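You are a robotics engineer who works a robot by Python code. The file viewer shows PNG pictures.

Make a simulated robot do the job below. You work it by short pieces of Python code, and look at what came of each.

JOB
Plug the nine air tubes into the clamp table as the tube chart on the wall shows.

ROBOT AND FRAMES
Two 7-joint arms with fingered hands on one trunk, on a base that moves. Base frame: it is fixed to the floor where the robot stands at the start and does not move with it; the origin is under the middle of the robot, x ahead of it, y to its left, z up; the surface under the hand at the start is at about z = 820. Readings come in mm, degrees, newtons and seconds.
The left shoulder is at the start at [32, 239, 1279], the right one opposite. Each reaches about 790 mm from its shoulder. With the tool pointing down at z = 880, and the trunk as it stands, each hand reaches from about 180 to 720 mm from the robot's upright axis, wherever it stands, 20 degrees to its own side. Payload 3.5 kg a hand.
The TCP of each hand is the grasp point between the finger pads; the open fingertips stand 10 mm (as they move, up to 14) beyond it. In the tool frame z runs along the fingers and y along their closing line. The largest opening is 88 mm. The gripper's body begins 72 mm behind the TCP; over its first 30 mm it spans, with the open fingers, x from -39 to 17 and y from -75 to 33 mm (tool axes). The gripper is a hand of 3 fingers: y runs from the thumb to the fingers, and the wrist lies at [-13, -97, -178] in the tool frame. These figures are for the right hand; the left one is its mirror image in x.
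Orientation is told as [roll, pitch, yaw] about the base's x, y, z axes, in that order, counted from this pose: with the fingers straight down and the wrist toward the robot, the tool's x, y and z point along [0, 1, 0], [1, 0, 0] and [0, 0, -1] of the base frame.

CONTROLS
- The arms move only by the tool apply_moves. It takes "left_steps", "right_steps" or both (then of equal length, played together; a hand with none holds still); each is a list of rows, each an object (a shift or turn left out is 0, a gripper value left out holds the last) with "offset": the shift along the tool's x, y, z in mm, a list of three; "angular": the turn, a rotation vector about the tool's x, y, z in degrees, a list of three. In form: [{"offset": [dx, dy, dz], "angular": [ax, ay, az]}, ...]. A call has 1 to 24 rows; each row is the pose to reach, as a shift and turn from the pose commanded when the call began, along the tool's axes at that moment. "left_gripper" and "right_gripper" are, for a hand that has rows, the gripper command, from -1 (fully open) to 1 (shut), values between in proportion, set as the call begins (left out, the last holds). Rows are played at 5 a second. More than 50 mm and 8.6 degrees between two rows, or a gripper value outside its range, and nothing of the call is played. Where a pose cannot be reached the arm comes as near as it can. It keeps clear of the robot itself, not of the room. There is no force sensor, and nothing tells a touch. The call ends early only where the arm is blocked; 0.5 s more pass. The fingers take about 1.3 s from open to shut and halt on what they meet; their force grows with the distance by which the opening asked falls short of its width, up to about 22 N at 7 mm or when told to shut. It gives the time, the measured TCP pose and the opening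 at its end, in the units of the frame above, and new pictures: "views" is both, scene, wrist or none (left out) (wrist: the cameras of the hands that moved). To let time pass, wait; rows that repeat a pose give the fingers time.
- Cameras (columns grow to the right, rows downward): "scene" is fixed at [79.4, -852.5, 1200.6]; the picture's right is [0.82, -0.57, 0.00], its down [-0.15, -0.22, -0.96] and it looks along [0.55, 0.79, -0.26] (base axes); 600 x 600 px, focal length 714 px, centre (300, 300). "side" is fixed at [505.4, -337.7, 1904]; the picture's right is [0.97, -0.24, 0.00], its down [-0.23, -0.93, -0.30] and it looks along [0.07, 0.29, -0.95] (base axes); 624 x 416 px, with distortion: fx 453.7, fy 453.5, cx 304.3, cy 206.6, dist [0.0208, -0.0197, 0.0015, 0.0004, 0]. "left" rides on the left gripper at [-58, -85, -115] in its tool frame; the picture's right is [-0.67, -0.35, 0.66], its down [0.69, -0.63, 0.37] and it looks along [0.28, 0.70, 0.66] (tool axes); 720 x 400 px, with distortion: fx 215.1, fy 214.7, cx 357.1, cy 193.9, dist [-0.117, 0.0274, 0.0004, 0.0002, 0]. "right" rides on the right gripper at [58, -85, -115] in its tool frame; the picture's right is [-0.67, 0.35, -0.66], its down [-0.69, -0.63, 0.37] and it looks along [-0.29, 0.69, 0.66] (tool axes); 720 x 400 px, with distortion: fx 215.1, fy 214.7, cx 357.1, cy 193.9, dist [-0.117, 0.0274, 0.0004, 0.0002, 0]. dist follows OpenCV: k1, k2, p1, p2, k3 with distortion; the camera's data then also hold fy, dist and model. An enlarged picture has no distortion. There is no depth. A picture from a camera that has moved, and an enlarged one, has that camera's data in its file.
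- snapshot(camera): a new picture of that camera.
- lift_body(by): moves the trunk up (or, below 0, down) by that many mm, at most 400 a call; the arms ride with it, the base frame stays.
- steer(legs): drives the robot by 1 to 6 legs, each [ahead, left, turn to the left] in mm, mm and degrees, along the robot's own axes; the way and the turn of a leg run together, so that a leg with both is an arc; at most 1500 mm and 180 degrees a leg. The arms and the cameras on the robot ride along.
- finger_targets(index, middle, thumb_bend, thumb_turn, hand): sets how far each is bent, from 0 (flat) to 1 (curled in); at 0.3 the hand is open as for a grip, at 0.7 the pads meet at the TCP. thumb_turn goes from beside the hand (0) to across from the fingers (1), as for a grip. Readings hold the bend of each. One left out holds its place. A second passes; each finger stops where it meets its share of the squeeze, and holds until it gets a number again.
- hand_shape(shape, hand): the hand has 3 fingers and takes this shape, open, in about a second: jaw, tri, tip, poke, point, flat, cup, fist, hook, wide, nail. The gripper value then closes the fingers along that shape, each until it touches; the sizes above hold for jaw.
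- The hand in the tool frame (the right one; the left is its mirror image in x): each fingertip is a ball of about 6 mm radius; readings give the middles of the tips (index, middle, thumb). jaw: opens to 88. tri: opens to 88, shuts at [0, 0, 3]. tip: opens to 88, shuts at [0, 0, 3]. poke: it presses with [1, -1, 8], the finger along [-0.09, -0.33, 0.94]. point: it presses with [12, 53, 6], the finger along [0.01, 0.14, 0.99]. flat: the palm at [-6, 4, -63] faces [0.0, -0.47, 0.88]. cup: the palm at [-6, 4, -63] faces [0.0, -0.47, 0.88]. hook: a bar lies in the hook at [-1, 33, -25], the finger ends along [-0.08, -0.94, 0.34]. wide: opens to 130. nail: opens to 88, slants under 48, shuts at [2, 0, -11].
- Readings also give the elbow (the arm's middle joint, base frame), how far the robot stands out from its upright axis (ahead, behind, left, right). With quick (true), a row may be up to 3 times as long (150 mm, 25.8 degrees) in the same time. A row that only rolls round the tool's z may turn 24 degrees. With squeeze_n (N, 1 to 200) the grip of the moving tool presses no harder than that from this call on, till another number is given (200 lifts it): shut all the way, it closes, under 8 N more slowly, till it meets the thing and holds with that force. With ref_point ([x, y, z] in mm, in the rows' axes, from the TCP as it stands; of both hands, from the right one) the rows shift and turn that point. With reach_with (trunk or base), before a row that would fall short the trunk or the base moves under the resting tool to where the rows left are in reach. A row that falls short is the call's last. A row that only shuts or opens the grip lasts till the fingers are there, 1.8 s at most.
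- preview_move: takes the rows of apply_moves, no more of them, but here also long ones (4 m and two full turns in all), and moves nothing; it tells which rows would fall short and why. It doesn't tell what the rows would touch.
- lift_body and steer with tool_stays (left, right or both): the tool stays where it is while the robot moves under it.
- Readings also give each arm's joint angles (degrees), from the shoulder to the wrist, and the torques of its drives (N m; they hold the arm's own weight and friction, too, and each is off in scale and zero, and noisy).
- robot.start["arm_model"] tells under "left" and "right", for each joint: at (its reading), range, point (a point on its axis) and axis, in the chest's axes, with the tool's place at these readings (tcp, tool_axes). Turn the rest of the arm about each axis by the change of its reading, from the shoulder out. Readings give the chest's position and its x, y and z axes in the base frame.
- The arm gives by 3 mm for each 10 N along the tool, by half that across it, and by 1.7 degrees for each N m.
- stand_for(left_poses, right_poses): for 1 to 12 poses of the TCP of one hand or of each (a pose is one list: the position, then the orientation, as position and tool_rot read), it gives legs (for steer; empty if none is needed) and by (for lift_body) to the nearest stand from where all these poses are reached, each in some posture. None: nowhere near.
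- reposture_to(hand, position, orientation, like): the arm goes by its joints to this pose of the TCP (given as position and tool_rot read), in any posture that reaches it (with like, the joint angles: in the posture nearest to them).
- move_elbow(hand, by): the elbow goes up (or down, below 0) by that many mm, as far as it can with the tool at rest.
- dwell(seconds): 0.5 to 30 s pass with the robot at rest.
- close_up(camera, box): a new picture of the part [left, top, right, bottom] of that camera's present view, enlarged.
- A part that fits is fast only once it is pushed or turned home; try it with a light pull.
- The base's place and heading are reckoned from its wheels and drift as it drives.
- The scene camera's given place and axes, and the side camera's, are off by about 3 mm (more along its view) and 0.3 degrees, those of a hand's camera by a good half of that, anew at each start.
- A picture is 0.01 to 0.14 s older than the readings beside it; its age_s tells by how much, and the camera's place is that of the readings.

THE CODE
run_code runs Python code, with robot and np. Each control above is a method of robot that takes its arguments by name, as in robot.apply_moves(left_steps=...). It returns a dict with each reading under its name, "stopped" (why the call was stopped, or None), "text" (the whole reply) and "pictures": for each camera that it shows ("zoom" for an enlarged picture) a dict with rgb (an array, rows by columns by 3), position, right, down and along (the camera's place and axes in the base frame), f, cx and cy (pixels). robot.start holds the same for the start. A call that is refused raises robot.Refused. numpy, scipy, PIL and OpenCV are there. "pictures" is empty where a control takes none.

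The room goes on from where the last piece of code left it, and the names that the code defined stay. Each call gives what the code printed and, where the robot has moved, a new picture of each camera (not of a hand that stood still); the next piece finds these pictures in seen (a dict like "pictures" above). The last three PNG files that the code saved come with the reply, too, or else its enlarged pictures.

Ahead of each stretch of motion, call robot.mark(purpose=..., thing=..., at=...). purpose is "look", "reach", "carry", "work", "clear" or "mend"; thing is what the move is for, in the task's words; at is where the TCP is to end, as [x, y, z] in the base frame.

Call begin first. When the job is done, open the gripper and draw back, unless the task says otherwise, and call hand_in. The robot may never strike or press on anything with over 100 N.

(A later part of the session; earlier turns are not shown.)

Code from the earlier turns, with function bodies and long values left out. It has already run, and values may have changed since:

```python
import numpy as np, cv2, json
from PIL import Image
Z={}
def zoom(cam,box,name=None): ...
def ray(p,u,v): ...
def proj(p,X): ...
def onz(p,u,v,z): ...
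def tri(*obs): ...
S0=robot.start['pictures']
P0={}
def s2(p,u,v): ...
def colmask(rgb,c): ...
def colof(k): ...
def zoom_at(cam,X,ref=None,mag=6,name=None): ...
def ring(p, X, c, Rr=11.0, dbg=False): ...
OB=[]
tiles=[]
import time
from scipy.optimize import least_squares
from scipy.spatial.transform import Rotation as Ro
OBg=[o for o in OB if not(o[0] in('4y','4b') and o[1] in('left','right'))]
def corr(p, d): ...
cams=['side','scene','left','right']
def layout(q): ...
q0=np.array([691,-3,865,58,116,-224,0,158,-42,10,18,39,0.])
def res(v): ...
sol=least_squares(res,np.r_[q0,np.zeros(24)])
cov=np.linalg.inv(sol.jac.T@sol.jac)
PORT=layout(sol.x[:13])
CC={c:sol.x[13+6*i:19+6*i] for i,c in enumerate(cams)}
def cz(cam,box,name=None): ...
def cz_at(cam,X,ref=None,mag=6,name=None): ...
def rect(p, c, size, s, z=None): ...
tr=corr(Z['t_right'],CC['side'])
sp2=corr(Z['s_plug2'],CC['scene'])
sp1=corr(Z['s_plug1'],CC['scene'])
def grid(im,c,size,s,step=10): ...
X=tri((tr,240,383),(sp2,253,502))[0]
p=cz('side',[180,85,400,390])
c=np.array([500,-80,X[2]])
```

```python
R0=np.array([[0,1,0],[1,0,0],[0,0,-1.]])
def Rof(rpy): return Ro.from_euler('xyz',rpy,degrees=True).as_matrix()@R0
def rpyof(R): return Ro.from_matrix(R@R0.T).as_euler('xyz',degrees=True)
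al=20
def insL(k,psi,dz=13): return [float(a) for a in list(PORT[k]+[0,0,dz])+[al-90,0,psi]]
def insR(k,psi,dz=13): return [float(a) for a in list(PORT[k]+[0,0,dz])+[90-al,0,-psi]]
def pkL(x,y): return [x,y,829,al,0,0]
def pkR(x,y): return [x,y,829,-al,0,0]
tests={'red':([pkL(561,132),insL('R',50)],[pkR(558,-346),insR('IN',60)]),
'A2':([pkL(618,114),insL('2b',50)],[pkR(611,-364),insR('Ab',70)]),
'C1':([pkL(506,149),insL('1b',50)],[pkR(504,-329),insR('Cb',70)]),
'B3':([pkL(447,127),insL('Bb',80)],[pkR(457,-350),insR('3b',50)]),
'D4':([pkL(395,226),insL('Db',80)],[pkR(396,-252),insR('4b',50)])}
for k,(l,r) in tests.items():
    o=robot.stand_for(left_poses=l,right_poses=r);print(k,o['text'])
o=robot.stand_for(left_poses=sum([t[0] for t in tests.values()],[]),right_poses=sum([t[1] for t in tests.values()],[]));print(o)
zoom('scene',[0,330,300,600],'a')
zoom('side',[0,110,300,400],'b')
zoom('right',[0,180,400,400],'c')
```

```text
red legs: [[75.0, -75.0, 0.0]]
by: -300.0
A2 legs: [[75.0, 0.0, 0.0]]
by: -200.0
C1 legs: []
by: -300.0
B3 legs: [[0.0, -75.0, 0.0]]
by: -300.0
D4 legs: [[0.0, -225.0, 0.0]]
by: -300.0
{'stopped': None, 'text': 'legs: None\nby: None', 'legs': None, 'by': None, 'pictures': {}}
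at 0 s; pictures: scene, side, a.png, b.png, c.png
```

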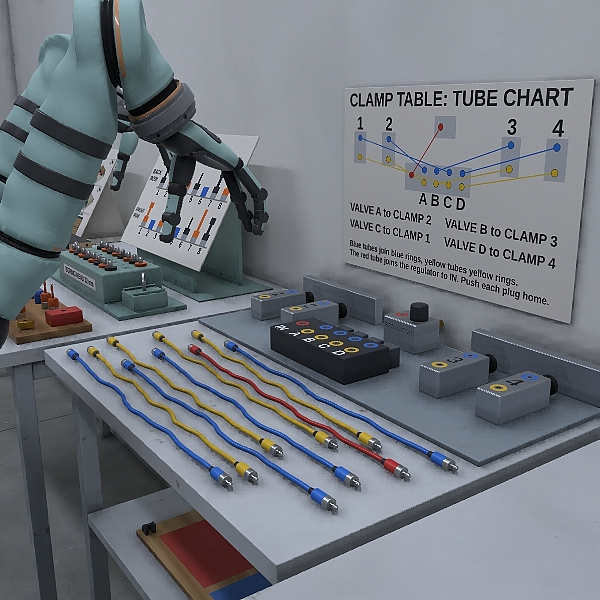

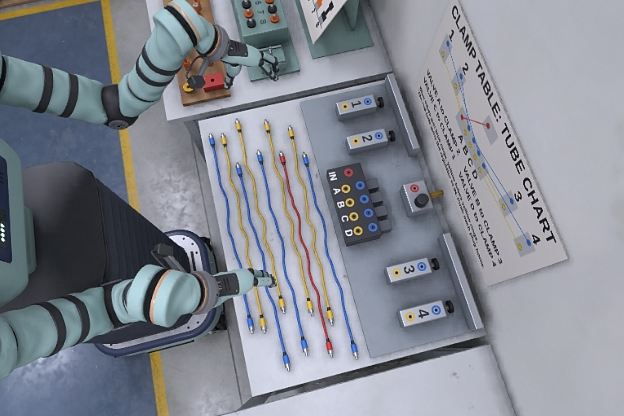

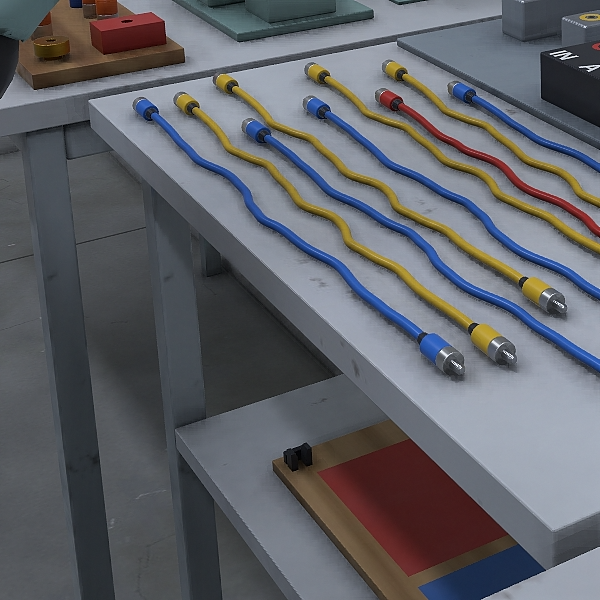

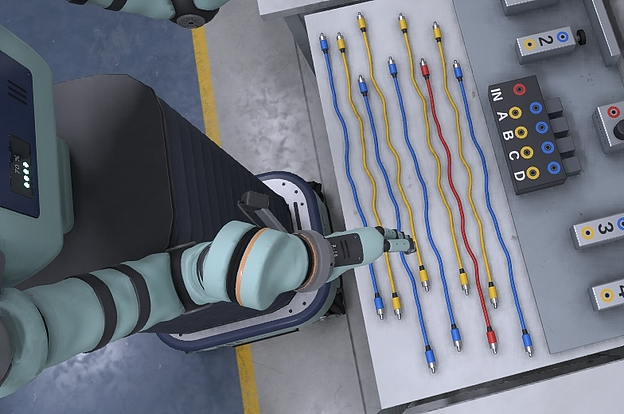

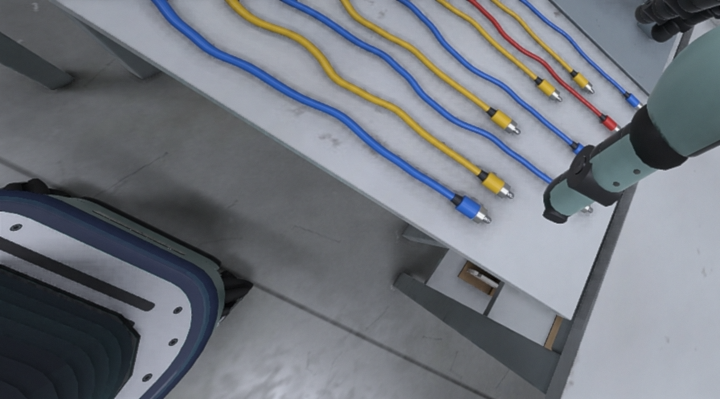

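```python
t=time.time()
def sf(x,y,z,rot):
    o=robot.stand_for(left_poses=[[float(x),float(y),float(z)]+[float(a) for a in rot]]);return o['legs'],o['by']
for z in (880,):
    for x in range(640,1100,20):
        print(z,x,sf(x,239,z,[-70,0,60]))
print(time.time()-t)
sdc=corr(S0['side'],CC['side']);scc=corr(S0['scene'],CC['scene']);rc=corr(S0['right'],CC['right']);lc=corr(S0['left'],CC['left'])
print('table corners',onz(sdc,198,121,819.4),onz(sdc,253,397,819.4),onz(scc,44,349,819.4),onz(scc,276,566,819.4))
print('base front', [onz(sdc,213,265,z) for z in (150,250,300)])
print('shelf corner',[onz(scc,88,514,z) for z in (500,550,600,650)])
print('leg',[onz(rc,232,355,z) for z in (0,)])
```

```text
880 640 ([], -100.0)
880 660 ([], -100.0)
880 680 ([], -200.0)
880 700 ([], -200.0)
880 720 ([], -200.0)
880 740 ([], -200.0)
880 760 ([], -300.0)
880 780 ([], -300.0)
880 800 ([], -300.0)
880 820 ([[75.0, 0.0, 0.0]], -200.0)
880 840 ([[75.0, 0.0, 0.0]], -300.0)
880 860 ([[75.0, 0.0, 0.0]], -300.0)
880 880 ([[75.0, 0.0, 0.0]], -300.0)
880 900 ([[150.0, 0.0, 0.0]], -200.0)
880 920 ([[150.0, 0.0, 0.0]], -300.0)
880 940 ([[150.0, 0.0, 0.0]], -300.0)
880 960 ([[150.0, 0.0, 0.0]], -300.0)
880 980 ([[150.0, 0.0, 0.0], [0.0, 0.0, -15.0]], -300.0)
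880 1000 ([[150.0, 0.0, 0.0], [0.0, 0.0, -15.0]], -300.0)
880 1020 ([[150.0, 0.0, 0.0], [0.0, 0.0, -15.0]], -300.0)
880 1040 ([[150.0, 0.0, 0.0], [0.0, 0.0, -15.0]], -300.0)
880 1060 ([[150.0, 150.0, 0.0], [0.0, 0.0, -60.0]], -200.0)
880 1080 ([[150.0, 150.0, 0.0], [0.0, 0.0, -60.0]], -200.0)
9.87503981590271
table corners [368.55 294.09 819.4 ] [ 367.66 -404.78  819.4 ] [369.48 299.02 819.4 ] [ 364.54 -405.39  819.4 ]
base front [array([230.63,  53.5 , 150.  ]), array([246.35,  31.28, 250.  ]), array([254.21,  20.17, 300.  ])]
shelf corner [array([413.78, 291.7 , 500.  ]), array([389.67, 210.07, 550.  ]), array([365.55, 128.45, 600.  ]), array([341.44,  46.82, 650.  ])]
leg [array([ 292.98, -509.01,    0.  ])]
at 0 s; pictures: scene, side
```

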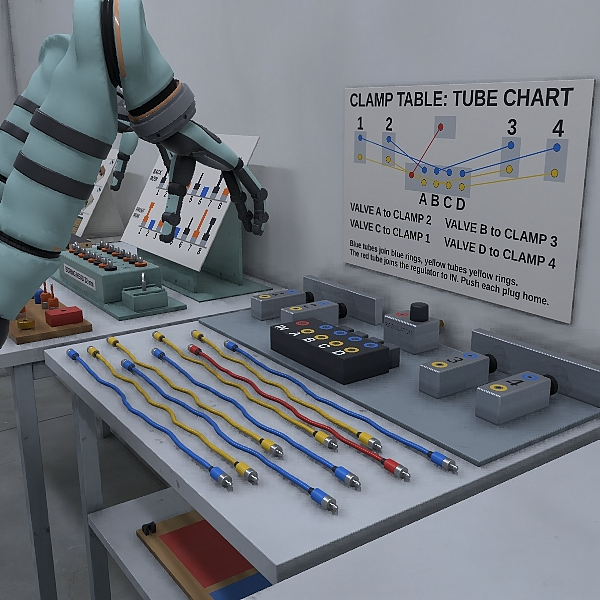

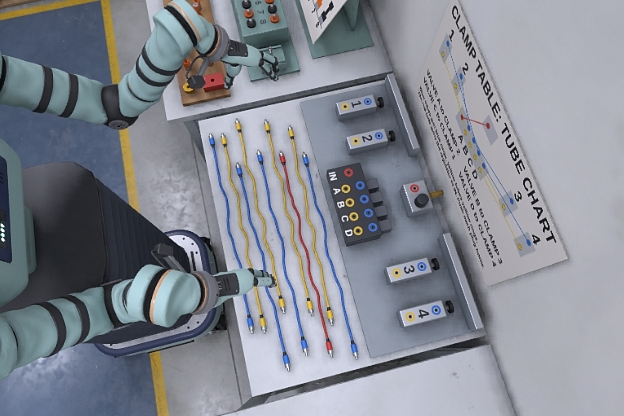

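```python
AM=robot.start['arm_model']
def rotm(a,t):
    a=np.asarray(a,float);a=a/np.linalg.norm(a);K=np.array([[0,-a[2],a[1]],[a[2],0,-a[0]],[-a[1],a[0],0]])
    return np.eye(3)+np.sin(t)*K+(1-np.cos(t))*K@K
def orth(M):
    U,_,Vt=np.linalg.svd(M);return U@Vt
def fk(h,q):
    m=AM[h];R=np.eye(3);t=np.zeros(3);pts=[];axs=[]
    for i in range(7):
        a=np.array(m['axis'][i]);p=np.array(m['point'][i])
        pts.append(R@p+t);axs.append(R@a)
        Ri=rotm(a,np.radians(q[i]-m['at'][i]))
        t=R@(p-Ri@p)+t;R=R@Ri
    return R@np.array(m['tcp'])+t,R@orth(np.array(m['tool_axes']).T),np.array(pts),np.array(axs)
def ik(h,P,R,q0,chest,iters=60,qn=None,wn=0.15):
    cp,cR=chest;Pc=cR.T@(np.array(P)-cp);Rc=cR.T@R
    lim=np.array(AM[h]['range']);q=np.array(q0,float);mid=lim.mean(1);half=(lim[:,1]-lim[:,0])/2
    for it in range(iters):
        p,r,pts,axs=fk(h,q)
        e=np.r_[(Pc-p)/200,Ro.from_matrix(Rc@r.T).as_rotvec()]
        J=np.vstack([np.cross(axs,p-pts).T/200,axs.T])
        Ji=J.T@np.linalg.inv(J@J.T+1e-4*np.eye(6))
        n=np.linalg.norm(e); 
        if n>0.4: e=e*0.4/n
        g=-((q-mid)/half)**5*0.5
        if qn is not None: g=g+wn*np.radians(qn-q)
        dq=Ji@e+(np.eye(7)-Ji@J)@g*(1 if it<iters-8 else 0)
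        q=np.clip(q+np.degrees(dq),lim[:,0],lim[:,1])
    p,r,pts,axs=fk(h,q)
    err=np.linalg.norm(Pc-p)+np.degrees(np.linalg.norm(Ro.from_matrix(Rc@r.T).as_rotvec()))*3
    return q,err,(cR@pts.T).T+cp,np.min(np.minimum(q-lim[:,0],lim[:,1]-q))
st=robot.start
ch0=(np.array(st['chest position']),orth(np.array(st['chest axes']).T))
for h in('left','right'):
    p,r,pts,_=fk(h,st[h+'_joint angles']);print(ch0[1]@p+ch0[0],st[h+'_position'],(ch0[1]@pts.T).T+ch0[0])
def chain(h,poses,chest,q0=None,n=4):
    q=np.array(st[h+'_joint angles']) if q0 is None else q0
    p,r,_,_=fk(h,q);P=chest[1]@p+chest[0];R=chest[1]@r;out=[]
    for ps in poses:
        P2=np.array(ps[:3]);R2=Rof(ps[3:]);rv=Ro.from_matrix(R2@R.T).as_rotvec()
        for s in np.linspace(0,1,n+1)[1:]:
            q,err,pts,mg=ik(h,P+(P2-P)*s,Ro.from_rotvec(rv*s).as_matrix()@R,q,chest,iters=14 if s<1 else 30)
        out.append((q,err,pts,mg));P,R=P2,R2
    return out
np.set_printoptions(precision=0)
for dx,dy,dz in [(120,-55,-150),(150,-55,-100),(150,-55,-200)]:
    print('STAND',dx,dy,dz)
    ch=(ch0[0]+[dx,dy,dz],ch0[1])
    for k,(l,r) in tests.items():
        for h,ps in(('left',l),('right',r)):
            for o in chain(h,ps,ch): print(k,h,o[0],'err %.0f mg %.0f'%(o[1],o[3]),'elbow',o[2][3])
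```

```text
[ 519.21  203.86 1091.01] [523.7, 202.8, 1088.3] [[  18.12  174.7  1275.64]
 [  30.95  240.7  1279.6 ]
 [  84.42  239.54 1206.76]
 [ 232.46  234.79 1053.99]
 [ 309.15  228.18 1111.31]
 [ 422.37  216.31 1268.85]
 [ 455.48  216.42 1224.89]]
[ 416.56 -202.69 1083.58] [419.1, -204.8, 1081.0] [[  18.12 -171.3  1275.61]
 [  27.58 -238.   1277.61]
 [  62.52 -216.74 1197.02]
 [ 170.5  -168.1  1020.27]
 [ 235.82 -180.31 1089.35]
 [ 319.45 -215.46 1261.26]
 [ 352.63 -215.44 1217.45]]
STAND 120 -55 -150
red left [  19.    7.  -19.  116.   25. -125.   55.] err 0 mg 28 elbow [255. 206. 846.]
red left [ 55. -11.   5.  42. -42. -29. 132.] err 0 mg 12 elbow [383.  89. 960.]
red right [  15.   28.  -13.  120.   41. -117.   55.] err 0 mg 24 elbow [ 239. -425.  871.]
red right [ 36. -20. -27.  65. -42. -69. 162.] err 0 mg 3 elbow [ 302. -161.  903.]
A2 left [  31.   13.  -25.  103.   32. -121.   64.] err 0 mg 36 elbow [317. 227. 880.]
A2 left [ 34.   5.   0.  73.   2. -36. 101.] err 0 mg 28 elbow [332. 190. 888.]
A2 right [  24.   36.  -18.  109.   45. -108.   56.] err 0 mg 35 elbow [ 280. -454.  909.]
A2 right [ 39. -21. -21.  60. -47. -75. 170.] err 0 mg 2 elbow [ 312. -154.  913.]
C1 left [   8.    3.  -18.  128.   20. -125.   47.] err 0 mg 16 elbow [198. 191. 829.]
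C1 left [ 33.  13.   7.  72.  24. -34.  81.] err 0 mg 36 elbow [330. 239. 891.]
C1 right [   5.   15.   -9.  131.   33. -122.   46.] err 0 mg 13 elbow [ 188. -366.  836.]
C1 right [ 30. -15. -19.  76. -44. -69. 157.] err 0 mg 8 elbow [ 289. -190.  881.]
B3 left [  -3.   -3.  -26.  137.    9. -125.   44.] err 0 mg 7 elbow [138. 160. 824.]
B3 left [ 36. -20. -17.  66. -49. -80. 171.] err 0 mg 1 elbow [303.  58. 902.]
B3 right [  -3.   17.   -7.  140.   35. -121.   45.] err 0 mg 4 elbow [ 138. -380.  836.]
B3 right [ 34.   4.   1.  73.   3. -36.  99.] err 0 mg 27 elbow [ 331. -297.  886.]
D4 left [ -15.   13.  -12.  144.   26. -120.   42.] err 55 mg 0 elbow [ 71. 249. 837.]
D4 left [ 47. -23. -10.  46. -56. -83. 172.] err 99 mg 0 elbow [333.  35. 940.]
D4 right [ -14.   -1.  -29.  144.    5. -120.   39.] err 17 mg 0 elbow [  78. -272.  830.]
D4 right [ 33.  13.   8.  72.  25. -34.  80.] err 0 mg 36 elbow [ 328. -347.  891.]
STAND 150 -55 -100
red left [  11.   11.  -26.  117.   20. -116.   57.] err 0 mg 27 elbow [246. 231. 886.]
red left [ 46. -13.   4.  46. -52. -26. 137.] err 0 mg 10 elbow [385.  87. 979.]
red right [   7.   29.  -17.  121.   32. -106.   54.] err 0 mg 23 elbow [ 224. -432.  912.]
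red right [ 29. -20. -30.  64. -51. -65. 168.] err 0 mg 3 elbow [ 302. -163.  935.]
A2 left [  23.   14.  -29.  104.   25. -114.   63.] err 0 mg 37 elbow [309. 236. 910.]
A2 left [ 27.   3.  -0.  74.  -3. -29. 100.] err 0 mg 26 elbow [329. 187. 916.]
A2 right [  15.   34.  -19.  110.   36. -100.   53.] err 0 mg 34 elbow [ 269. -450.  935.]
A2 right [ 31. -23. -22.  59. -57. -70. 172.] err 8 mg 0 elbow [ 309. -152.  944.]
C1 left [  -0.   10.  -25.  128.   15. -115.   52.] err 0 mg 16 elbow [184. 229. 876.]
C1 left [ 26.  13.   5.  73.  22. -27.  80.] err 0 mg 36 elbow [327. 241. 920.]
C1 right [  -3.   23.  -17.  131.   26. -109.   50.] err 0 mg 13 elbow [ 170. -402.  893.]
C1 right [ 22. -16. -21.  75. -52. -64. 162.] err 0 mg 7 elbow [ 286. -191.  914.]
B3 left [ -11.    6.  -32.  135.    4. -114.   49.] err 0 mg 9 elbow [123. 203. 877.]
B3 left [ 27. -22. -17.  65. -60. -75. 172.] err 10 mg 0 elbow [298.  52. 934.]
B3 right [ -13.   26.  -14.  138.   25. -105.   48.] err 0 mg 6 elbow [ 116. -419.  905.]
B3 right [ 27.   3.   1.  75.  -1. -29.  98.] err 0 mg 26 elbow [ 327. -294.  915.]
D4 left [ -24.   27.  -21.  144.   16. -103.   51.] err 24 mg 0 elbow [ 56. 312. 922.]
D4 left [ 39. -23. -13.  46. -62. -82. 172.] err 128 mg 0 elbow [338.  42. 965.]
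D4 right [ -22.   10.  -34.  143.   -1. -108.   47.] err 0 mg 1 elbow [  63. -326.  893.]
D4 right [ 26.  13.   6.  73.  24. -27.  78.] err 0 mg 36 elbow [ 325. -350.  920.]
STAND 150 -55 -200
red left [  17.   -7.  -13.  126.   19. -134.   43.] err 0 mg 16 elbow [272. 138. 794.]
red left [ 48.  -7.  -9.  64. -19. -48. 127.] err 0 mg 16 elbow [399. 112. 882.]
red right [  15.    6.    2.  131.   37. -133.   38.] err 0 mg 13 elbow [ 267. -320.  790.]
red right [ 34. -19. -32.  79. -34. -79. 156.] err 0 mg 4 elbow [ 323. -165.  845.]
A2 left [  27.   -1.  -13.  113.   25. -132.   51.] err 0 mg 22 elbow [324. 160. 814.]
A2 left [ 31.   6.  -1.  88.   8. -50. 104.] err 0 mg 29 elbow [349. 198. 828.]
A2 right [  22.   27.   -6.  119.   50. -126.   53.] err 0 mg 25 elbow [ 305. -419.  834.]
A2 right [ 36. -20. -27.  75. -38. -85. 162.] err 0 mg 3 elbow [ 329. -159.  852.]
C1 left [   7.  -10.  -15.  138.   16. -135.   37.] err 0 mg 6 elbow [222. 127. 784.]
C1 left [ 30.  13.   9.  87.  26. -48.  88.] err 0 mg 36 elbow [344. 242. 831.]
C1 right [   7.   -3.   -0.  141.   31. -136.   33.] err 0 mg 3 elbow [ 225. -278.  778.]
C1 right [ 28. -15. -23.  89. -35. -79. 151.] err 0 mg 8 elbow [ 310. -193.  825.]
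B3 left [  -5.  -13.  -27.  144.    5. -133.   35.] err 17 mg 0 elbow [162. 105. 785.]
B3 left [ 32. -20. -22.  80. -42. -89. 163.] err 0 mg 3 elbow [320.  60. 842.]
B3 right [  -1.   -1.    2.  144.   37. -138.   33.] err 53 mg 0 elbow [ 182. -290.  773.]
B3 right [ 31.   6.  -1.  89.   9. -50. 103.] err 0 mg 29 elbow [ 348. -306.  828.]
D4 left [ -17.   -2.   -8.  144.   29. -134.   30.] err 157 mg 0 elbow [ 96. 169. 782.]
D4 left [ 42. -23. -22.  64. -44. -94. 172.] err 45 mg 0 elbow [344.  36. 873.]
D4 right [ -18.  -11.  -34.  144.   -1. -128.   30.] err 97 mg 0 elbow [  96. -219.  791.]
D4 right [ 29.  13.   9.  88.  27. -49.  87.] err 0 mg 36 elbow [ 343. -351.  831.]
at 0 s; pictures: none, as the robot has not moved
```

```python
np.set_printoptions(precision=1)
p=cz('side',[0,110,260,370],'col')
im=p['rgb'].copy()
for z in (300,500,700,820,900,1000):
    for x in (100,150,200):
        a=proj(p,[[x,-150,z],[x,0,z],[x,150,z]]).astype(int)
        cv2.polylines(im,[a.reshape(-1,1,2)],False,{100:(0,255,0),150:(255,255,0),200:(255,0,0)}[x],1)
        cv2.circle(im,tuple(int(t) for t in a[1]),2,(255,255,255),-1)
        if x==150: cv2.putText(im,str(z),tuple(int(t) for t in a[2]),0,0.35,(255,255,255),1)
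Image.fromarray(cv2.resize(np.hstack([p['rgb'],im]),None,fx=1.3,fy=1.3)).save('a.png')
tv=corr(Z['t_valve'],CC['side']);sb=cz('scene',[370,280,470,380])
print('knob top',tri((tv,468,182),(sb,297,147)),'r',np.linalg.norm(onz(tv,468,182,898)-onz(tv,493,182,898)))
s34=corr(Z['s_34'],CC['scene'])
print('fence corner',tri((tv,553,325),(s34,248,112)))
print('chart corner',tri((sdc,491,286),(scc,573,323)), 'plate corner',tri((sdc,371,357),(scc,479,462)))
zoom('right',[0,240,240,400],'b');zoom('left',[480,260,720,400],'c')
```

```text
knob top (array([848.7, -80.7, 902. ]), [0.07, 0.07]) r 14.048072922502648
fence corner (array([ 876.6, -165.9,  875.8]), [0.28, 0.28])
chart corner (array([ 922. , -305.6,  914.2]), [1.64, 1.64]) plate corner (array([ 642.9, -388. ,  825. ]), [0.11, 0.11])
at 0 s; pictures: a.png, b.png, c.png
```

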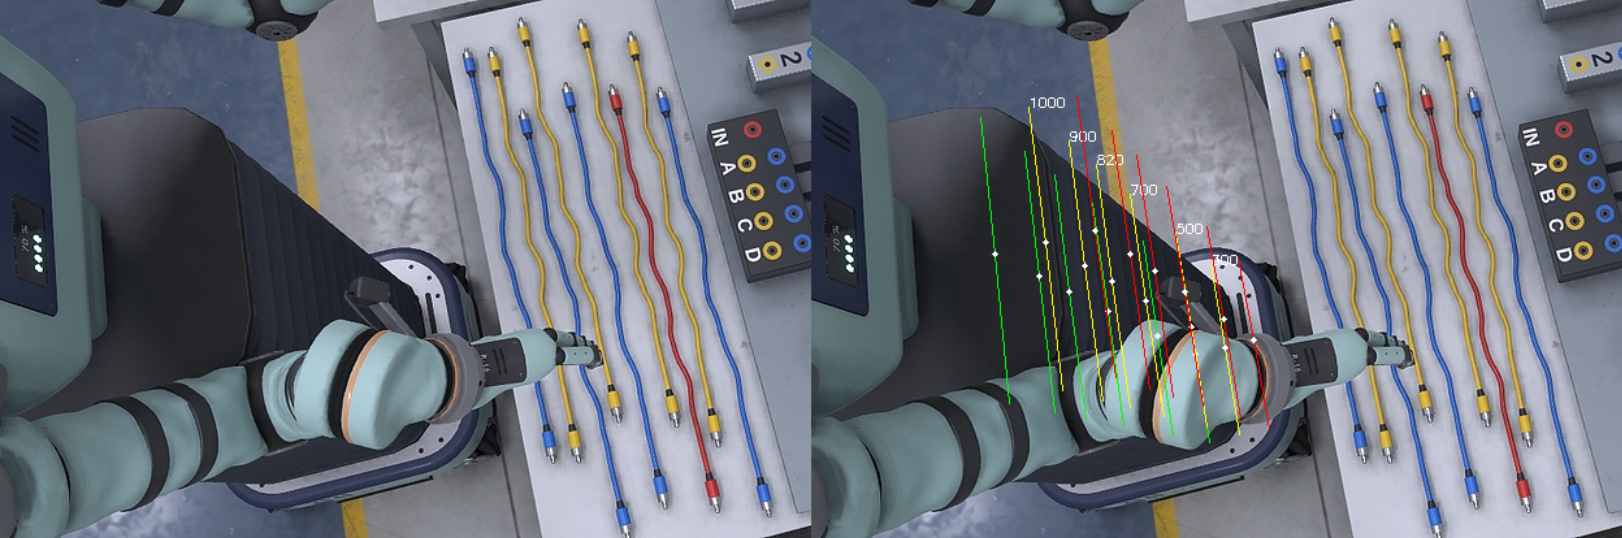

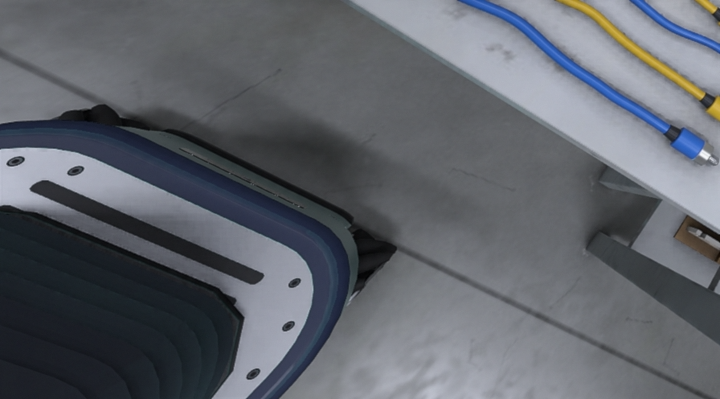

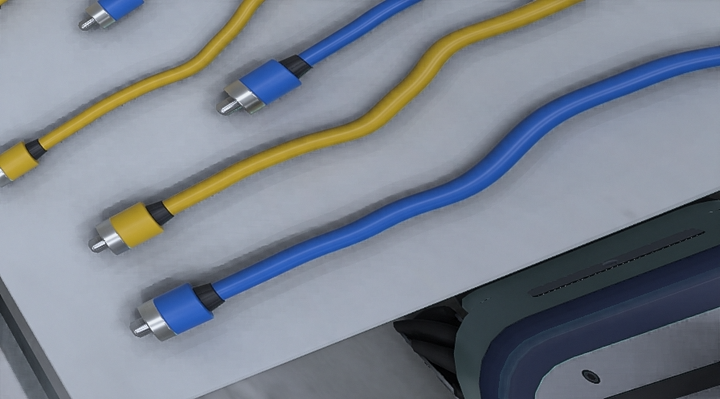

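```python
np.set_printoptions(precision=0)
def chest_at(dx,dy,dz,hd=0):
    Rz=rotm([0,0,1],np.radians(hd));b=np.array([-2.3,-4.1,0])
    return (Rz@(ch0[0]-b)+b+[dx,dy,dz],Rz@ch0[1])
def report(ch,L,R):
    for h,lst in(('left',L),('right',R)):
        for nm,ps in lst:
            o=chain(h,ps,ch)[-1];print('  ',h[0],nm,o[0],'err %.0f mg %.0f'%(o[1],o[3]),'elbow',o[2][3])
mid=pkL(520,150);midr=pkR(520,-300)
for stand in [(160,-55,-60),(160,-150,-60),(160,30,-60)]:
    print(stand)
    ch=chest_at(*stand)
    L=[('T1',[pkL(395,226)]),('T3',[pkL(447,127)]),('T4',[pkL(470,251)]),('T9',[pkL(618,114)])]+[(k+str(ps),[mid,insL(k,ps)]) for k,ps in[('R',45),('2b',50),('1b',50),('Bb',55),('Db',58),('By',78),('Dy',78)]]
    R=[('T1',[pkR(396,-252)]),('T3',[pkR(457,-350)]),('T9',[pkR(611,-364)])]+[(k+str(ps),[midr,insR(k,ps)]) for k,ps in[('IN',50),('3b',50),('4b',50),('Ab',78),('Cb',78),('Ay',58),('Cy',55)]]
    report(ch,L,R)
```

```text
(160, -55, -60)
   l T1 [-25.  35. -27. 141.   9. -94.  59.] err 0 mg 3 elbow [ 64. 342. 981.]
   l T3 [ -12.   13.  -36.  130.    2. -107.   56.] err 0 mg 14 elbow [123. 236. 922.]
   l T4 [-13.  34. -20. 131.  20. -95.  54.] err 0 mg 13 elbow [127. 345. 963.]
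   l T9 [  20.   16.  -33.  101.   21. -106.   64.] err 0 mg 39 elbow [304. 245. 945.]
   l R45 [ 46. -17.  21.  40. -66.  -9. 128.] err 0 mg 6 elbow [ 389.   77. 1018.]
   l 2b50 [ 25.   0.   2.  69.  -7. -21.  97.] err 0 mg 23 elbow [328. 178. 950.]
   l 1b50 [ 24.  13.   2.  68.  21. -19.  78.] err 0 mg 36 elbow [328. 244. 956.]
   l Bb55 [ 16. -13. -18.  78. -51. -40. 145.] err 0 mg 10 elbow [270. 106. 938.]
   l Db58 [ 24. -18. -25.  63. -59. -53. 167.] err 0 mg 5 elbow [302.  73. 961.]
   l By78 [ 15. -22. -22.  70. -67. -70. 172.] err 15 mg 0 elbow [260.  58. 953.]
   l Dy78 [ 25. -23. -21.  53. -67. -79. 172.] err 125 mg 0 elbow [299.  49. 972.]
   r T1 [ -22.   18.  -38.  137.   -3. -102.   56.] err 0 mg 7 elbow [  69. -364.  941.]
   r T3 [-16.  31. -20. 133.  18. -95.  52.] err 0 mg 11 elbow [ 112. -440.  959.]
   r T9 [ 12.  33. -21. 107.  29. -92.  52.] err 0 mg 37 elbow [ 261. -446.  967.]
   r IN50 [ 23. -18. -29.  65. -57. -47. 160.] err 0 mg 5 elbow [ 293. -181.  957.]
   r 3b50 [ 25.   1.   2.  70.  -5. -21.  95.] err 0 mg 24 elbow [ 327. -287.  949.]
   r 4b50 [ 24.  13.   3.  68.  24. -19.  75.] err 0 mg 36 elbow [ 326. -352.  955.]
   r Ab78 [ 36. -23. -14.  43. -68. -77. 172.] err 132 mg 0 elbow [ 337. -151.  995.]
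   r Cb78 [ 23. -23. -15.  62. -68. -67. 172.] err 20 mg 0 elbow [ 293. -162.  966.]
   r Ay58 [ 16. -17. -30.  73. -58. -55. 163.] err 0 mg 6 elbow [ 267. -187.  945.]
   r Cy55 [  8. -12. -22.  86. -50. -42. 143.] err 0 mg 11 elbow [ 235. -219.  928.]
(160, -150, -60)
   l T1 [-34.  44.  -8. 137.  18. -75.  49.] err 0 mg 7 elbow [  36.  290. 1033.]
   l T3 [-16.  29. -24. 135.  15. -98.  55.] err 0 mg 9 elbow [109. 228. 954.]
   l T4 [-20.  43.  -5. 127.  29. -78.  43.] err 0 mg 17 elbow [ 100.  292. 1001.]
   l T9 [ 15.  27. -25. 105.  26. -98.  56.] err 0 mg 39 elbow [279. 213. 956.]
   l R45 [ 37.  -3.   3.  53. -11. -15.  95.] err 0 mg 20 elbow [377.  55. 984.]
   l 2b50 [ 24.  11.   4.  68.  21. -19.  76.] err 0 mg 34 elbow [328. 142. 954.]
   l 1b50 [ 26.  28.  -4.  59.  58. -12.  54.] err 0 mg 51 elbow [334. 219. 986.]
   l Bb55 [ 10.  -7.  -9.  88. -33. -32. 123.] err 0 mg 16 elbow [249.  47. 924.]
   l Db58 [ 14. -13. -17.  80. -52. -41. 146.] err 0 mg 10 elbow [265.  14. 935.]
   l By78 [  8. -14. -18.  86. -60. -60. 163.] err 0 mg 9 elbow [234.  10. 929.]
   l Dy78 [ 13. -19. -23.  75. -63. -69. 172.] err 5 mg 0 elbow [255. -21. 945.]
   r T1 [ -18.    4.  -51.  127.  -14. -109.   61.] err 0 mg 17 elbow [  89. -385.  926.]
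   r T3 [ -12.   15.  -32.  131.    5. -105.   54.] err 0 mg 13 elbow [ 127. -450.  924.]
   r T9 [  16.   21.  -28.  106.   23. -103.   60.] err 0 mg 38 elbow [ 284. -479.  946.]
   r IN50 [ 42. -23. -27.  34. -65. -55. 172.] err 119 mg 0 elbow [ 351. -236. 1012.]
   r 3b50 [ 29.  -9.   0.  64. -36. -22. 119.] err 0 mg 14 elbow [ 334. -325.  960.]
   r 4b50 [ 25.   2.   1.  70.  -5. -21.  96.] err 0 mg 25 elbow [ 327. -387.  949.]
   r Ab78 [ 67. -23.  -5.  16. -52. -91. 172.] err 283 mg 0 elbow [ 415. -216. 1103.]
   r Cb78 [ 42. -23. -13.  34. -64. -81. 172.] err 170 mg 0 elbow [ 356. -241. 1013.]
   r Ay58 [ 31. -23. -29.  47. -64. -64. 172.] err 94 mg 0 elbow [ 316. -244.  984.]
   r Cy55 [ 18. -18. -31.  70. -58. -54. 164.] err 0 mg 5 elbow [ 274. -278.  949.]
(160, 30, -60)
   l T1 [ -22.   18.  -39.  137.   -3. -103.   58.] err 0 mg 7 elbow [ 72. 344. 941.]
   l T3 [  -8.    2.  -46.  121.   -6. -112.   62.] err 0 mg 23 elbow [144. 259. 915.]
   l T4 [ -10.   18.  -30.  130.   10. -105.   55.] err 0 mg 14 elbow [140. 353. 927.]
   l T9 [  27.    7.  -40.   92.   19. -112.   74.] err 0 mg 30 elbow [333. 277. 952.]
   l R45 [ 88. -23. -20.   2. -93. -49. 172.] err 459 mg 0 elbow [ 422.   68. 1184.]
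   l 2b50 [ 29.  -9.   0.  64. -34. -21. 118.] err 0 mg 14 elbow [335. 211. 960.]
   l 1b50 [ 25.   3.   1.  69.  -4. -21.  96.] err 0 mg 26 elbow [329. 274. 950.]
   l Bb55 [ 25. -18. -26.  62. -58. -51. 165.] err 0 mg 5 elbow [304. 158. 963.]
   l Db58 [ 41. -23. -22.  36. -66. -60. 172.] err 111 mg 0 elbow [ 350.  122. 1009.]
   l By78 [ 28. -23. -21.  49. -65. -82. 172.] err 146 mg 0 elbow [309. 133. 978.]
   l Dy78 [ 48. -23. -16.  25. -55. -92. 172.] err 287 mg 0 elbow [ 372.  117. 1031.]
   r T1 [-26.  33. -25. 141.   9. -93.  56.] err 0 mg 3 elbow [  58. -358.  980.]
   r T3 [-21.  40.  -7. 130.  26. -81.  44.] err 0 mg 14 elbow [  90. -399.  996.]
   r T9 [  8.  40. -12. 103.  34. -81.  40.] err 0 mg 41 elbow [ 239. -396.  985.]
   r IN50 [ 13. -12. -21.  80. -47. -38. 140.] err 0 mg 11 elbow [ 258. -131.  934.]
   r 3b50 [ 24.  10.   4.  69.  21. -20.  76.] err 0 mg 33 elbow [ 326. -254.  953.]
   r 4b50 [ 25.  26.  -1.  60.  56. -14.  53.] err 0 mg 49 elbow [ 331. -327.  980.]
   r Ab78 [ 22. -21. -16.  65. -66. -66. 172.] err 14 mg 0 elbow [290. -85. 961.]
   r Cb78 [ 16. -14. -14.  77. -60. -60. 165.] err 0 mg 7 elbow [ 271. -122.  940.]
   r Ay58 [  8. -12. -22.  86. -52. -44. 146.] err 0 mg 11 elbow [ 233. -133.  927.]
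   r Cy55 [  3.  -7. -13.  95. -34. -34. 124.] err 0 mg 16 elbow [ 215. -164.  918.]
at 0 s; pictures: none, as the robot has not moved
```

```python
np.set_printoptions(precision=1)
TUB={1:('b',(395,226),(396,-252)),2:('y',(425,219),(423,-258)),3:('b',(447,127),(457,-350)),4:('y',(470,251),(476,-227)),5:('b',(506,149),(504,-329)),6:('y',(543,230),(537,-248)),7:('r',(561,132),(558,-346)),8:('y',(600,197),(577,-280)),9:('b',(618,114),(611,-364))}
ZP=825.9
# plug model: s along the axis from the front face of the body (pin at s<0)
RB=6.4
def plug_edges(p,F,a):
    """model edge points (3D) + 3D outward directions + kind for camera p. F front face centre, a unit axis toward the tube"""
    C=np.array(p['position']);out=[]
    def sil(s,r,kind):
        Q=F+a*s;v=C-Q;v=v-a*(v@a);d=np.linalg.norm(v);v/=d;w=np.cross(a,v);c=r/d;sn=np.sqrt(1-c*c)
        for sg in(1,-1):
            n=v*c+w*sn*sg;out.append((Q+n*r,n,kind))
    def arc(s,r,kind,sg,angs):
        Q=F+a*s;v=C-Q;v=v-a*(v@a);v/=np.linalg.norm(v);w=np.cross(a,v)
        for t in np.radians(angs):
            out.append((Q+r*(v*np.cos(t)+w*np.sin(t)),a*sg,kind))
    for s in np.linspace(9.5,24.5,10): sil(s,RB,'side')
    arc(8,RB,'front',-1,np.linspace(-60,60,9))
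    return out
def samp(img,uv):
    uv=np.asarray(uv,np.float32).reshape(1,-1,2)
    return cv2.remap(img,uv[...,0]-0.5,uv[...,1]-0.5,cv2.INTER_LINEAR,borderMode=cv2.BORDER_REPLICATE)[0]
def draw_plug(p,F,a,im=None,col=(0,255,0)):
    im=p['rgb'].copy() if im is None else im
    u=np.cross(a,[0.3,0.5,0.8]);u/=np.linalg.norm(u);w=np.cross(a,u);t=np.linspace(0,2*np.pi,36)[:,None]
    for s,r in((0,RB),(8,RB),(26,RB),(-8,2.75),(-10,1.3),(34,3.3)):
        for q in proj(p,F+a*s+r*(u*np.cos(t)+w*np.sin(t))):
            if abs(q).max()<5000: cv2.circle(im,(int(q[0]*16-8),int(q[1]*16-8)),8,col,-1,cv2.LINE_AA,4)
    return im
def table_plug(n,side,p=None,guess=None,show=False):
    c,L,Rr=TUB[n];xy=guess if guess is not None else (L if side=='left' else Rr);sg=1 if side=='left' else -1
    cen=np.array([xy[0],xy[1],ZP])
    if p is None: p=cz_at('side',cen)
    s=0.1;size=(36,56);im=rect(p,cen,size,s);m=cv2.GaussianBlur(colmask(im,c),(0,0),1.5)
    th=0.5*(np.percentile(m,95)+np.percentile(m,40));b=(m>th).astype(np.uint8)
    b=cv2.morphologyEx(b,cv2.MORPH_OPEN,cv2.getStructuringElement(cv2.MORPH_ELLIPSE,(75,75)))
    cs,_=cv2.findContours(b,cv2.RETR_EXTERNAL,cv2.CHAIN_APPROX_NONE)
    cc=min(cs,key=lambda q:np.linalg.norm(q[:,0].mean(0)-[280,180]));mm=cv2.moments(cc)
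    cu,cv_=mm['m10']/mm['m00'],mm['m01']/mm['m00'];ang=0.5*np.arctan2(2*mm['mu11'],mm['mu20']-mm['mu02'])
    M=np.array([cen[0]-(cv_-im.shape[0]/2+.5)*s,cen[1]-(cu-im.shape[1]/2+.5)*s,ZP])
    a=np.array([-np.sin(ang),-np.cos(ang),0])*sg
    return M-a*17,a,p
def fit_plug(views,F,a,c,fixz=False,iters=4,rng=(2.5,1.5,1.0,0.8),prior=None,verbose=False):
    F=np.array(F,float);a=np.array(a,float)
    ms=[cv2.GaussianBlur(colmask(p['rgb'],c),(0,0),1.0) for p in views]
    for it in range(iters):
        meas=[]
        for p,m in zip(views,ms):
            E=plug_edges(p,F,a);pxmm=p['f']/np.linalg.norm(F-p['position']);inner=np.percentile(samp(m,proj(p,[F+a*s for s in np.linspace(10,24,15)])),80)
            for i,(X,n,kind) in enumerate(E):
                uv=proj(p,X)
                if kind=='side': tg=proj(p,X+a)-uv
                else: tg=proj(p,X+0.05*np.cross(a,X-F))-uv
                tg/=np.linalg.norm(tg);nn=np.array([-tg[1],tg[0]])
                if nn@(proj(p,X+n)-uv)<0: nn=-nn
                ts=np.linspace(-1,1,61)*rng[min(it,len(rng)-1)]*pxmm*1.3
                pr=samp(m,uv+ts[:,None]*nn);g=-np.gradient(pr);j=np.argmax(g[2:-2])+2
                hi=pr[:j].max();lo=pr[j:].min()
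                if hi<0.55*inner or hi-lo<0.45*inner or inner<0.06: continue
                wgt=np.clip(g-0.4*g[j],0,None)*(np.abs(np.arange(61)-j)<10);t0=(wgt*ts).sum()/wgt.sum()
                meas.append((p,i,uv+t0*nn,nn,pxmm))
        u=np.cross(a,[0.01,0.02,1] if abs(a[2])<0.9 else [1,0,0]);u/=np.linalg.norm(u);w=np.cross(a,u)
        def upd(d):
            a2=a+u*d[3]/20+w*d[4]/20;a2/=np.linalg.norm(a2);return F+a*17+d[:3]-a2*17,a2
        def rs(d):
            F2,a2=upd(d);Es={id(p):proj(p,[e[0] for e in plug_edges(p,F2,a2)]) for p in views}
            r=[((Es[id(p)][i]-uv)@nn)/pm/0.15 for p,i,uv,nn,pm in meas]
            if fixz: r+=[(F2[2]-ZP)*100,a2[2]*2000]
            if prior: r+=list(prior(F2,a2))
            return np.array(r+list(d*0.05))
        so=least_squares(rs,np.zeros(5),loss='soft_l1');F,a=upd(so.x)
    if verbose: print('n',[sum(1 for m_ in meas if m_[0] is p) for p in views],'med res mm',np.round(np.median(np.abs(so.fun[:len(meas)]))*0.15,2))
    return F,a
PL={};tiles=[]
for n in TUB:
    for side in('left','right'):
        F,a,p=table_plug(n,side)
        F,a=fit_plug([p],F,a,TUB[n][0],fixz=True)
        PL[n,side]=(F,a);print(n,side,F,'yaw %.1f'%np.degrees(np.arctan(-a[0]/a[1])))
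        u,v=proj(p,F+a*12).astype(int);im=draw_plug(p,F,a);tiles.append(cv2.resize(im[v-65:v+65,u-40:u+40],None,fx=2,fy=2))
Image.fromarray(np.vstack([np.hstack(tiles[0::2]),np.hstack(tiles[1::2])])).save('a.png')
```

```text
1 left [394.1 238.5 825.9] yaw 0.3
1 right [ 395.6 -265.   825.9] yaw 0.2
2 left [424.7 231.8 825.9] yaw 0.6
2 right [ 423.2 -271.7  825.9] yaw 0.1
3 left [445.9 139.9 825.9] yaw 1.6
3 right [ 457.  -363.5  825.9] yaw 1.3
4 left [469.2 263.3 825.9] yaw 1.2
4 right [ 475.9 -240.2  825.9] yaw 1.0
5 left [505.6 161.6 825.9] yaw -0.2
5 right [ 503.7 -342.   825.9] yaw -0.1
6 left [543.  242.7 825.9] yaw -1.0
6 right [ 537.5 -261.1  825.9] yaw -0.3
7 left [560.8 144.5 825.9] yaw -0.4
7 right [ 557.8 -359.1  825.9] yaw -0.2
8 left [600.2 210.2 825.9] yaw -2.6
8 right [ 576.8 -293.   825.9] yaw -2.9
9 left [617.8 126.5 825.9] yaw -0.6
9 right [ 611.  -377.4  825.9] yaw -0.2
at 0 s; pictures: a.png
```

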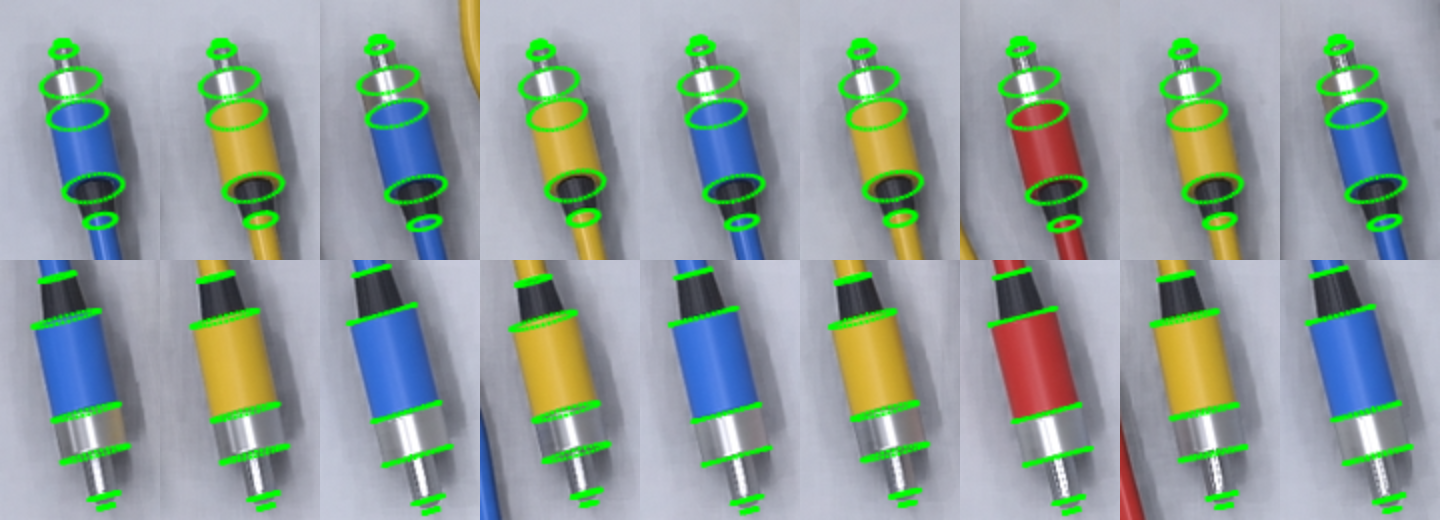

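```python
from scipy.interpolate import CubicSpline, PchipInterpolator
from scipy.spatial.transform import Slerp
LAST=dict(robot.start);CMD={};GRIP={'left':-1,'right':-1}
HS=('left','right')
def meas(h): return np.array(LAST[h+'_position'],float),Rof(LAST[h+'_tool_rot'])
def took(r,sync=False):
    LAST.update({k:v for k,v in r.items() if k!='pictures'})
    if sync:
        for h in HS: CMD[h]=meas(h)
    return r
def status(hs=HS):
    print('t',LAST['time_s'],'stopped',LAST['stopped'],'base',LAST['robot x, y, heading'],'chest',LAST['chest position'])
    for h in hs: print(' ',h,LAST[h+'_position'],LAST[h+'_tool_rot'],'open',LAST[h+'_opening'],'q',LAST[h+'_joint angles'],'elbow',LAST[h+'_elbow'],'cmd',CMD[h][0],rpyof(CMD[h][1]))
def chest(): return np.array(LAST['chest position']),orth(np.array(LAST['chest axes']).T)
def L3(v): return [round(float(a),1) for a in v]
F,a=PL[7,'left']
robot.mark(purpose='reach',thing='red tube',at=L3(F+a*19))
r=took(robot.steer(legs=[[160,-52,0]]),True);status()
r=took(robot.lift_body(by=-70),True);status();print(r['text'])
```

```text
t 2.8 stopped None base [161.0, -53.8, -0.3] chest [144.4, -53.2, 1275.1]
  left [684.1, 150.9, 1088.8] [0.1, 0.3, 0.1] open 87.8 q [39.7, 3.0, 7.0, 107.9, 50.9, -137.1, 55.4] elbow [391.9, 181.0, 1052.5] cmd [ 684.1  150.9 1088.8] [0.1 0.3 0.1]
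  right [582.0, -255.6, 1079.8] [0.1, 0.4, 0.1] open 87.9 q [27.6, -8.0, 8.0, 131.6, 61.3, -161.6, 64.6] elbow [333.6, -237.8, 1017.0] cmd [ 582.  -255.6 1079.8] [0.1 0.4 0.1]
t 4.2 stopped None base [160.9, -53.7, -0.3] chest [158.0, -52.2, 1203.4]
  left [682.7, 151.8, 1018.6] [0.0, 0.1, 0.1] open 87.8 q [40.6, 14.3, -0.8, 112.2, 64.8, -140.6, 70.3] elbow [409.1, 232.0, 981.9] cmd [ 682.7  151.8 1018.6] [-0.   0.1  0.1]
  right [583.5, -255.4, 1004.6] [0.0, 1.0, 0.1] open 87.9 q [29.9, -12.8, 10.8, 134.4, 58.8, -164.2, 61.1] elbow [336.7, -217.2, 943.3] cmd [ 583.5 -255.4 1004.6] [0.  1.  0.1]
time_s: 4.2
left_position: [682.7, 151.8, 1018.6]
left_tool_rot: [0.0, 0.1, 0.1]
left_opening: 87.8
left_shape: jaw
left_bend: [0.3, 0.3, 0.3, 0.97]
left_fingertips: [[-4.5, 49.3, 2.0], [8.9, 50.2, 2.9], [-0.5, -50.4, 1.8]]
left_joint angles: [40.6, 14.3, -0.8, 112.2, 64.8, -140.6, 70.3]
left_joint torques: [11.27, 3.29, 1.89, 2.43, -0.17, 0.15, 0.0]
left_elbow: [409.1, 232.0, 981.9]
right_position: [583.5, -255.4, 1004.6]
right_tool_rot: [0.0, 1.0, 0.1]
right_opening: 87.9
right_shape: jaw
right_bend: [0.3, 0.3, 0.3, 0.97]
right_fingertips: [[5.1, 49.2, 1.8], [-8.7, 50.8, 2.4], [-0.8, -49.8, 1.7]]
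right_joint angles: [29.9, -12.8, 10.8, 134.4, 58.8, -164.2, 61.1]
right_joint torques: [7.26, -0.76, -2.64, 2.01, 0.06, 0.21, 0.07]
right_elbow: [336.7, -217.2, 943.3]
trunk travel left (down, up): [-279.0, 175.0]
robot x, y, heading: [160.9, -53.7, -0.3]
stands out: [587.0, 262.0, 345.0, 311.0]
chest position: [158.0, -52.2, 1203.4]
chest axes: [[0.9963, 0.0017, -0.0853], [-0.0017, 1.0, -0.0005], [0.0853, 0.0007, 0.9964]]
at 4 s; pictures: scene, right, left, side
```

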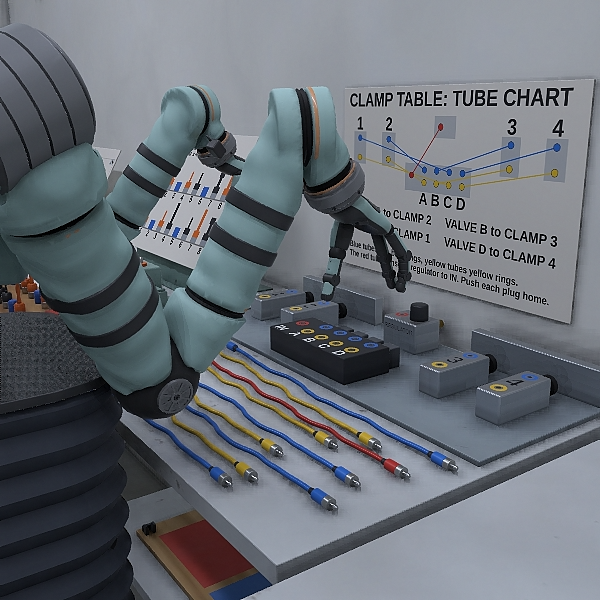

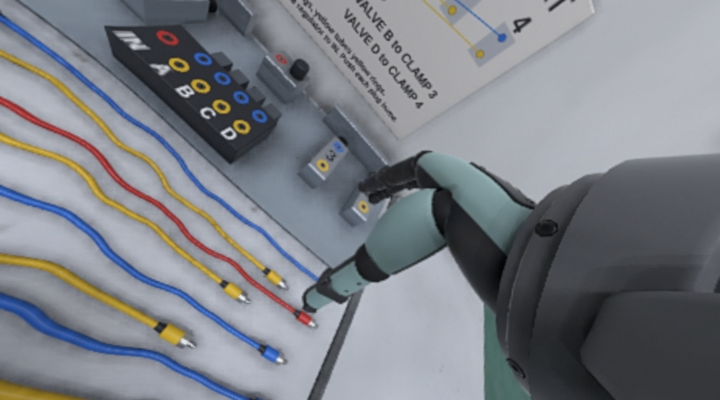

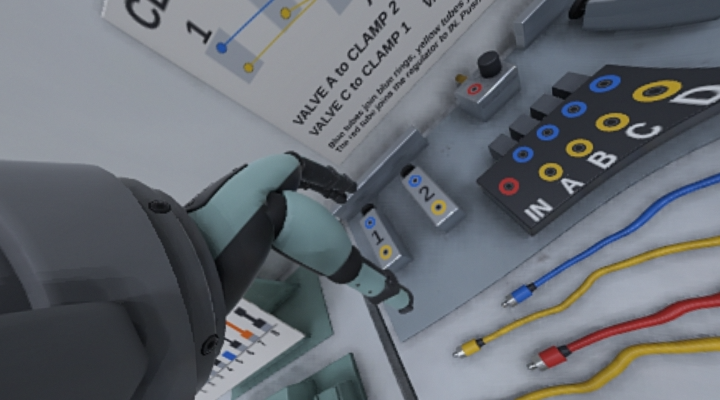

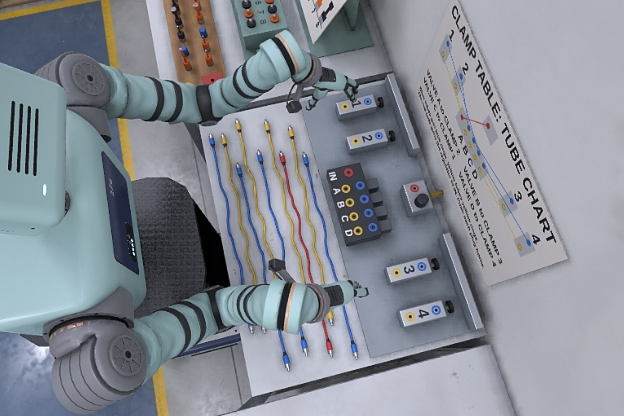

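```python
OFF=np.zeros(3)  # world = Rz(OFF[2])*(reading-PIV)+PIV+[OFF0,OFF1,0]
PIV=np.array([700.,-50,0])
def b2w(P,R=None,off=None):
    off=OFF if off is None else off
    Rz=rotm([0,0,1],np.radians(off[2]));Pw=Rz@(np.array(P)-PIV)+PIV+[off[0],off[1],0]
    return Pw if R is None else (Pw,Rz@R)
def w2b(P,R=None):
    Rz=rotm([0,0,1],np.radians(OFF[2])).T;Pb=Rz@(np.array(P)-PIV-[OFF[0],OFF[1],0])+PIV
    return Pb if R is None else (Pb,Rz@R)
def camw(p,cam,off=None,cc=None):
    q=corr(p,CC[cam] if cc is None else cc)
    if cam in HS:
        M=np.stack([q['right'],q['down'],q['along']],1);q['position'],M=b2w(q['position'],M,off);q['right'],q['down'],q['along']=M.T
    return q
def snap(cam): return robot.snapshot(camera=cam)['pictures'][cam]
def inview(pw,X,m=12):
    h,w=pw['rgb'].shape[:2];d=np.array(X)-pw['position'];z=d@pw['along']
    if z<20 or np.linalg.norm(d)/z>2.6: return False
    u,v=proj(pw,X);return m<u<w-m and m<v<h-m
def look(cam,X,ref,mag=6):
    raw=zoom_at(cam,X,ref,mag);return raw,camw(raw,cam)
def ring2(p,X,c):
    # robust circle fit on radial edge samples, works with partial cover
    X=np.array(X,float);m=cv2.GaussianBlur(colmask(p['rgb'],c),(0,0),1.0);th=np.linspace(0,2*np.pi,72,endpoint=False);D=np.stack([np.cos(th),np.sin(th),0*th],1)
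    g=np.arange(-7,7.1,1.0);best=(-9,None)
    for gx in g:
        for gy in g:
            Y=X+[gx,gy,0];sc_=samp(m,proj(p,Y+D[::2]*8.3)).mean()-0.6*samp(m,proj(p,Y+D[::2]*12.5)).mean()-0.4*samp(m,proj(p,Y+D[::2]*2.5)).mean()
            if sc_>best[0]: best=(sc_,Y)
    X=best[1];rr=np.linspace(8,13,51);Hh,W=m.shape
    for it in range(2):
        pts=[];uv=proj(p,(X+D[:,None,:]*rr[None,:,None]).reshape(-1,3));pr=samp(m,uv).reshape(72,51);top=np.percentile(pr[:,5],85)
        ok=((uv[:,0]>0)&(uv[:,0]<W)&(uv[:,1]>0)&(uv[:,1]<Hh)).reshape(72,51).all(1)
        for i in range(72):
            hi,lo=pr[i,:8].mean(),pr[i,-8:].mean()
            if not ok[i] or hi<0.7*top or hi-lo<0.5*top or top<0.08: continue
            pts.append((X+D[i]*(8+5*np.clip((pr[i]-lo)/(hi-lo),0,1).mean()))[:2])
        if len(pts)<22: return None
        pts=np.array(pts);so=least_squares(lambda v:np.r_[np.linalg.norm(pts-v[:2],axis=1)-v[2],(v[2]-10.5)*0.8],[X[0],X[1],10.5],loss='cauchy',f_scale=0.12)
        X=np.array([so.x[0],so.x[1],X[2]])
    return X,int((np.abs(so.fun[:-1])<0.25).sum()),so.x[2]
HOB=[];STAND=[1]
def locate(h,keys=None,store=True,verbose=True):
    ref=camw(snap(h),h);obs=[]
    for k in (keys or PORT):
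        if not inview(ref,PORT[k]): continue
        d=PORT[k]-ref['position']
        if -d[2]/np.linalg.norm(d)<0.22: continue
        raw,p=look(h,PORT[k],ref,mag=min(6,max(2.5,np.linalg.norm(d)/45)));o=ring2(p,PORT[k],colof(k))
        if o is None or o[1]<45: continue
        obs.append((k,{a:b for a,b in raw.items() if a!='rgb'},proj(p,o[0])))
        if verbose: print('  ',h,k,np.round(o[0]-PORT[k],2)[:2],o[1],round(o[2],2))
    if store: HOB.append((h,STAND[0],obs,meas(h)))
    return obs
np.set_printoptions(precision=2)
for h in HS: locate(h)
```

```text
left Ay [ 0.15 -0.68] 72 10.56
   left Ab [ 0.2  -0.62] 72 10.59
   left By [ 0.12 -0.72] 72 10.55
   left Bb [ 0.14 -0.69] 72 10.59
   left Cy [ 0.15 -0.71] 72 10.55
   left Cb [ 0.3  -0.77] 72 10.57
   left Dy [ 0.22 -0.76] 72 10.54
   left Db [ 0.33 -0.79] 72 10.56
   left IN [ 0.08 -0.59] 72 10.54
   left R [ 0.56 -0.73] 72 10.42
   left 1y [ 0.21 -0.14] 72 10.44
   left 1b [0.48 0.03] 72 10.46
   left 2y [ 0.23 -0.32] 72 10.44
   left 2b [ 0.49 -0.21] 72 10.47
   right Ay [-1.79 -1.59] 72 10.61
   right Ab [-1.97 -1.66] 72 10.65
   right By [-1.73 -1.48] 72 10.62
   right Bb [-1.85 -1.59] 72 10.66
   right Cy [-1.78 -1.39] 72 10.62
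   right Cb [-1.91 -1.47] 72 10.65
   right Dy [-1.76 -1.35] 72 10.62
   right Db [-1.73 -1.32] 72 10.65
   right IN [-1.97 -1.78] 72 10.55
   right R [-2.03 -1.48] 72 10.33
   right 3y [-1.21 -1.32] 72 10.4
   right 3b [-1.55 -1.32] 72 10.42
   right 4y [-1.2  -1.33] 72 10.4
at 4 s; pictures: 177_zoom.png, 178_zoom.png, 179_zoom.png
```

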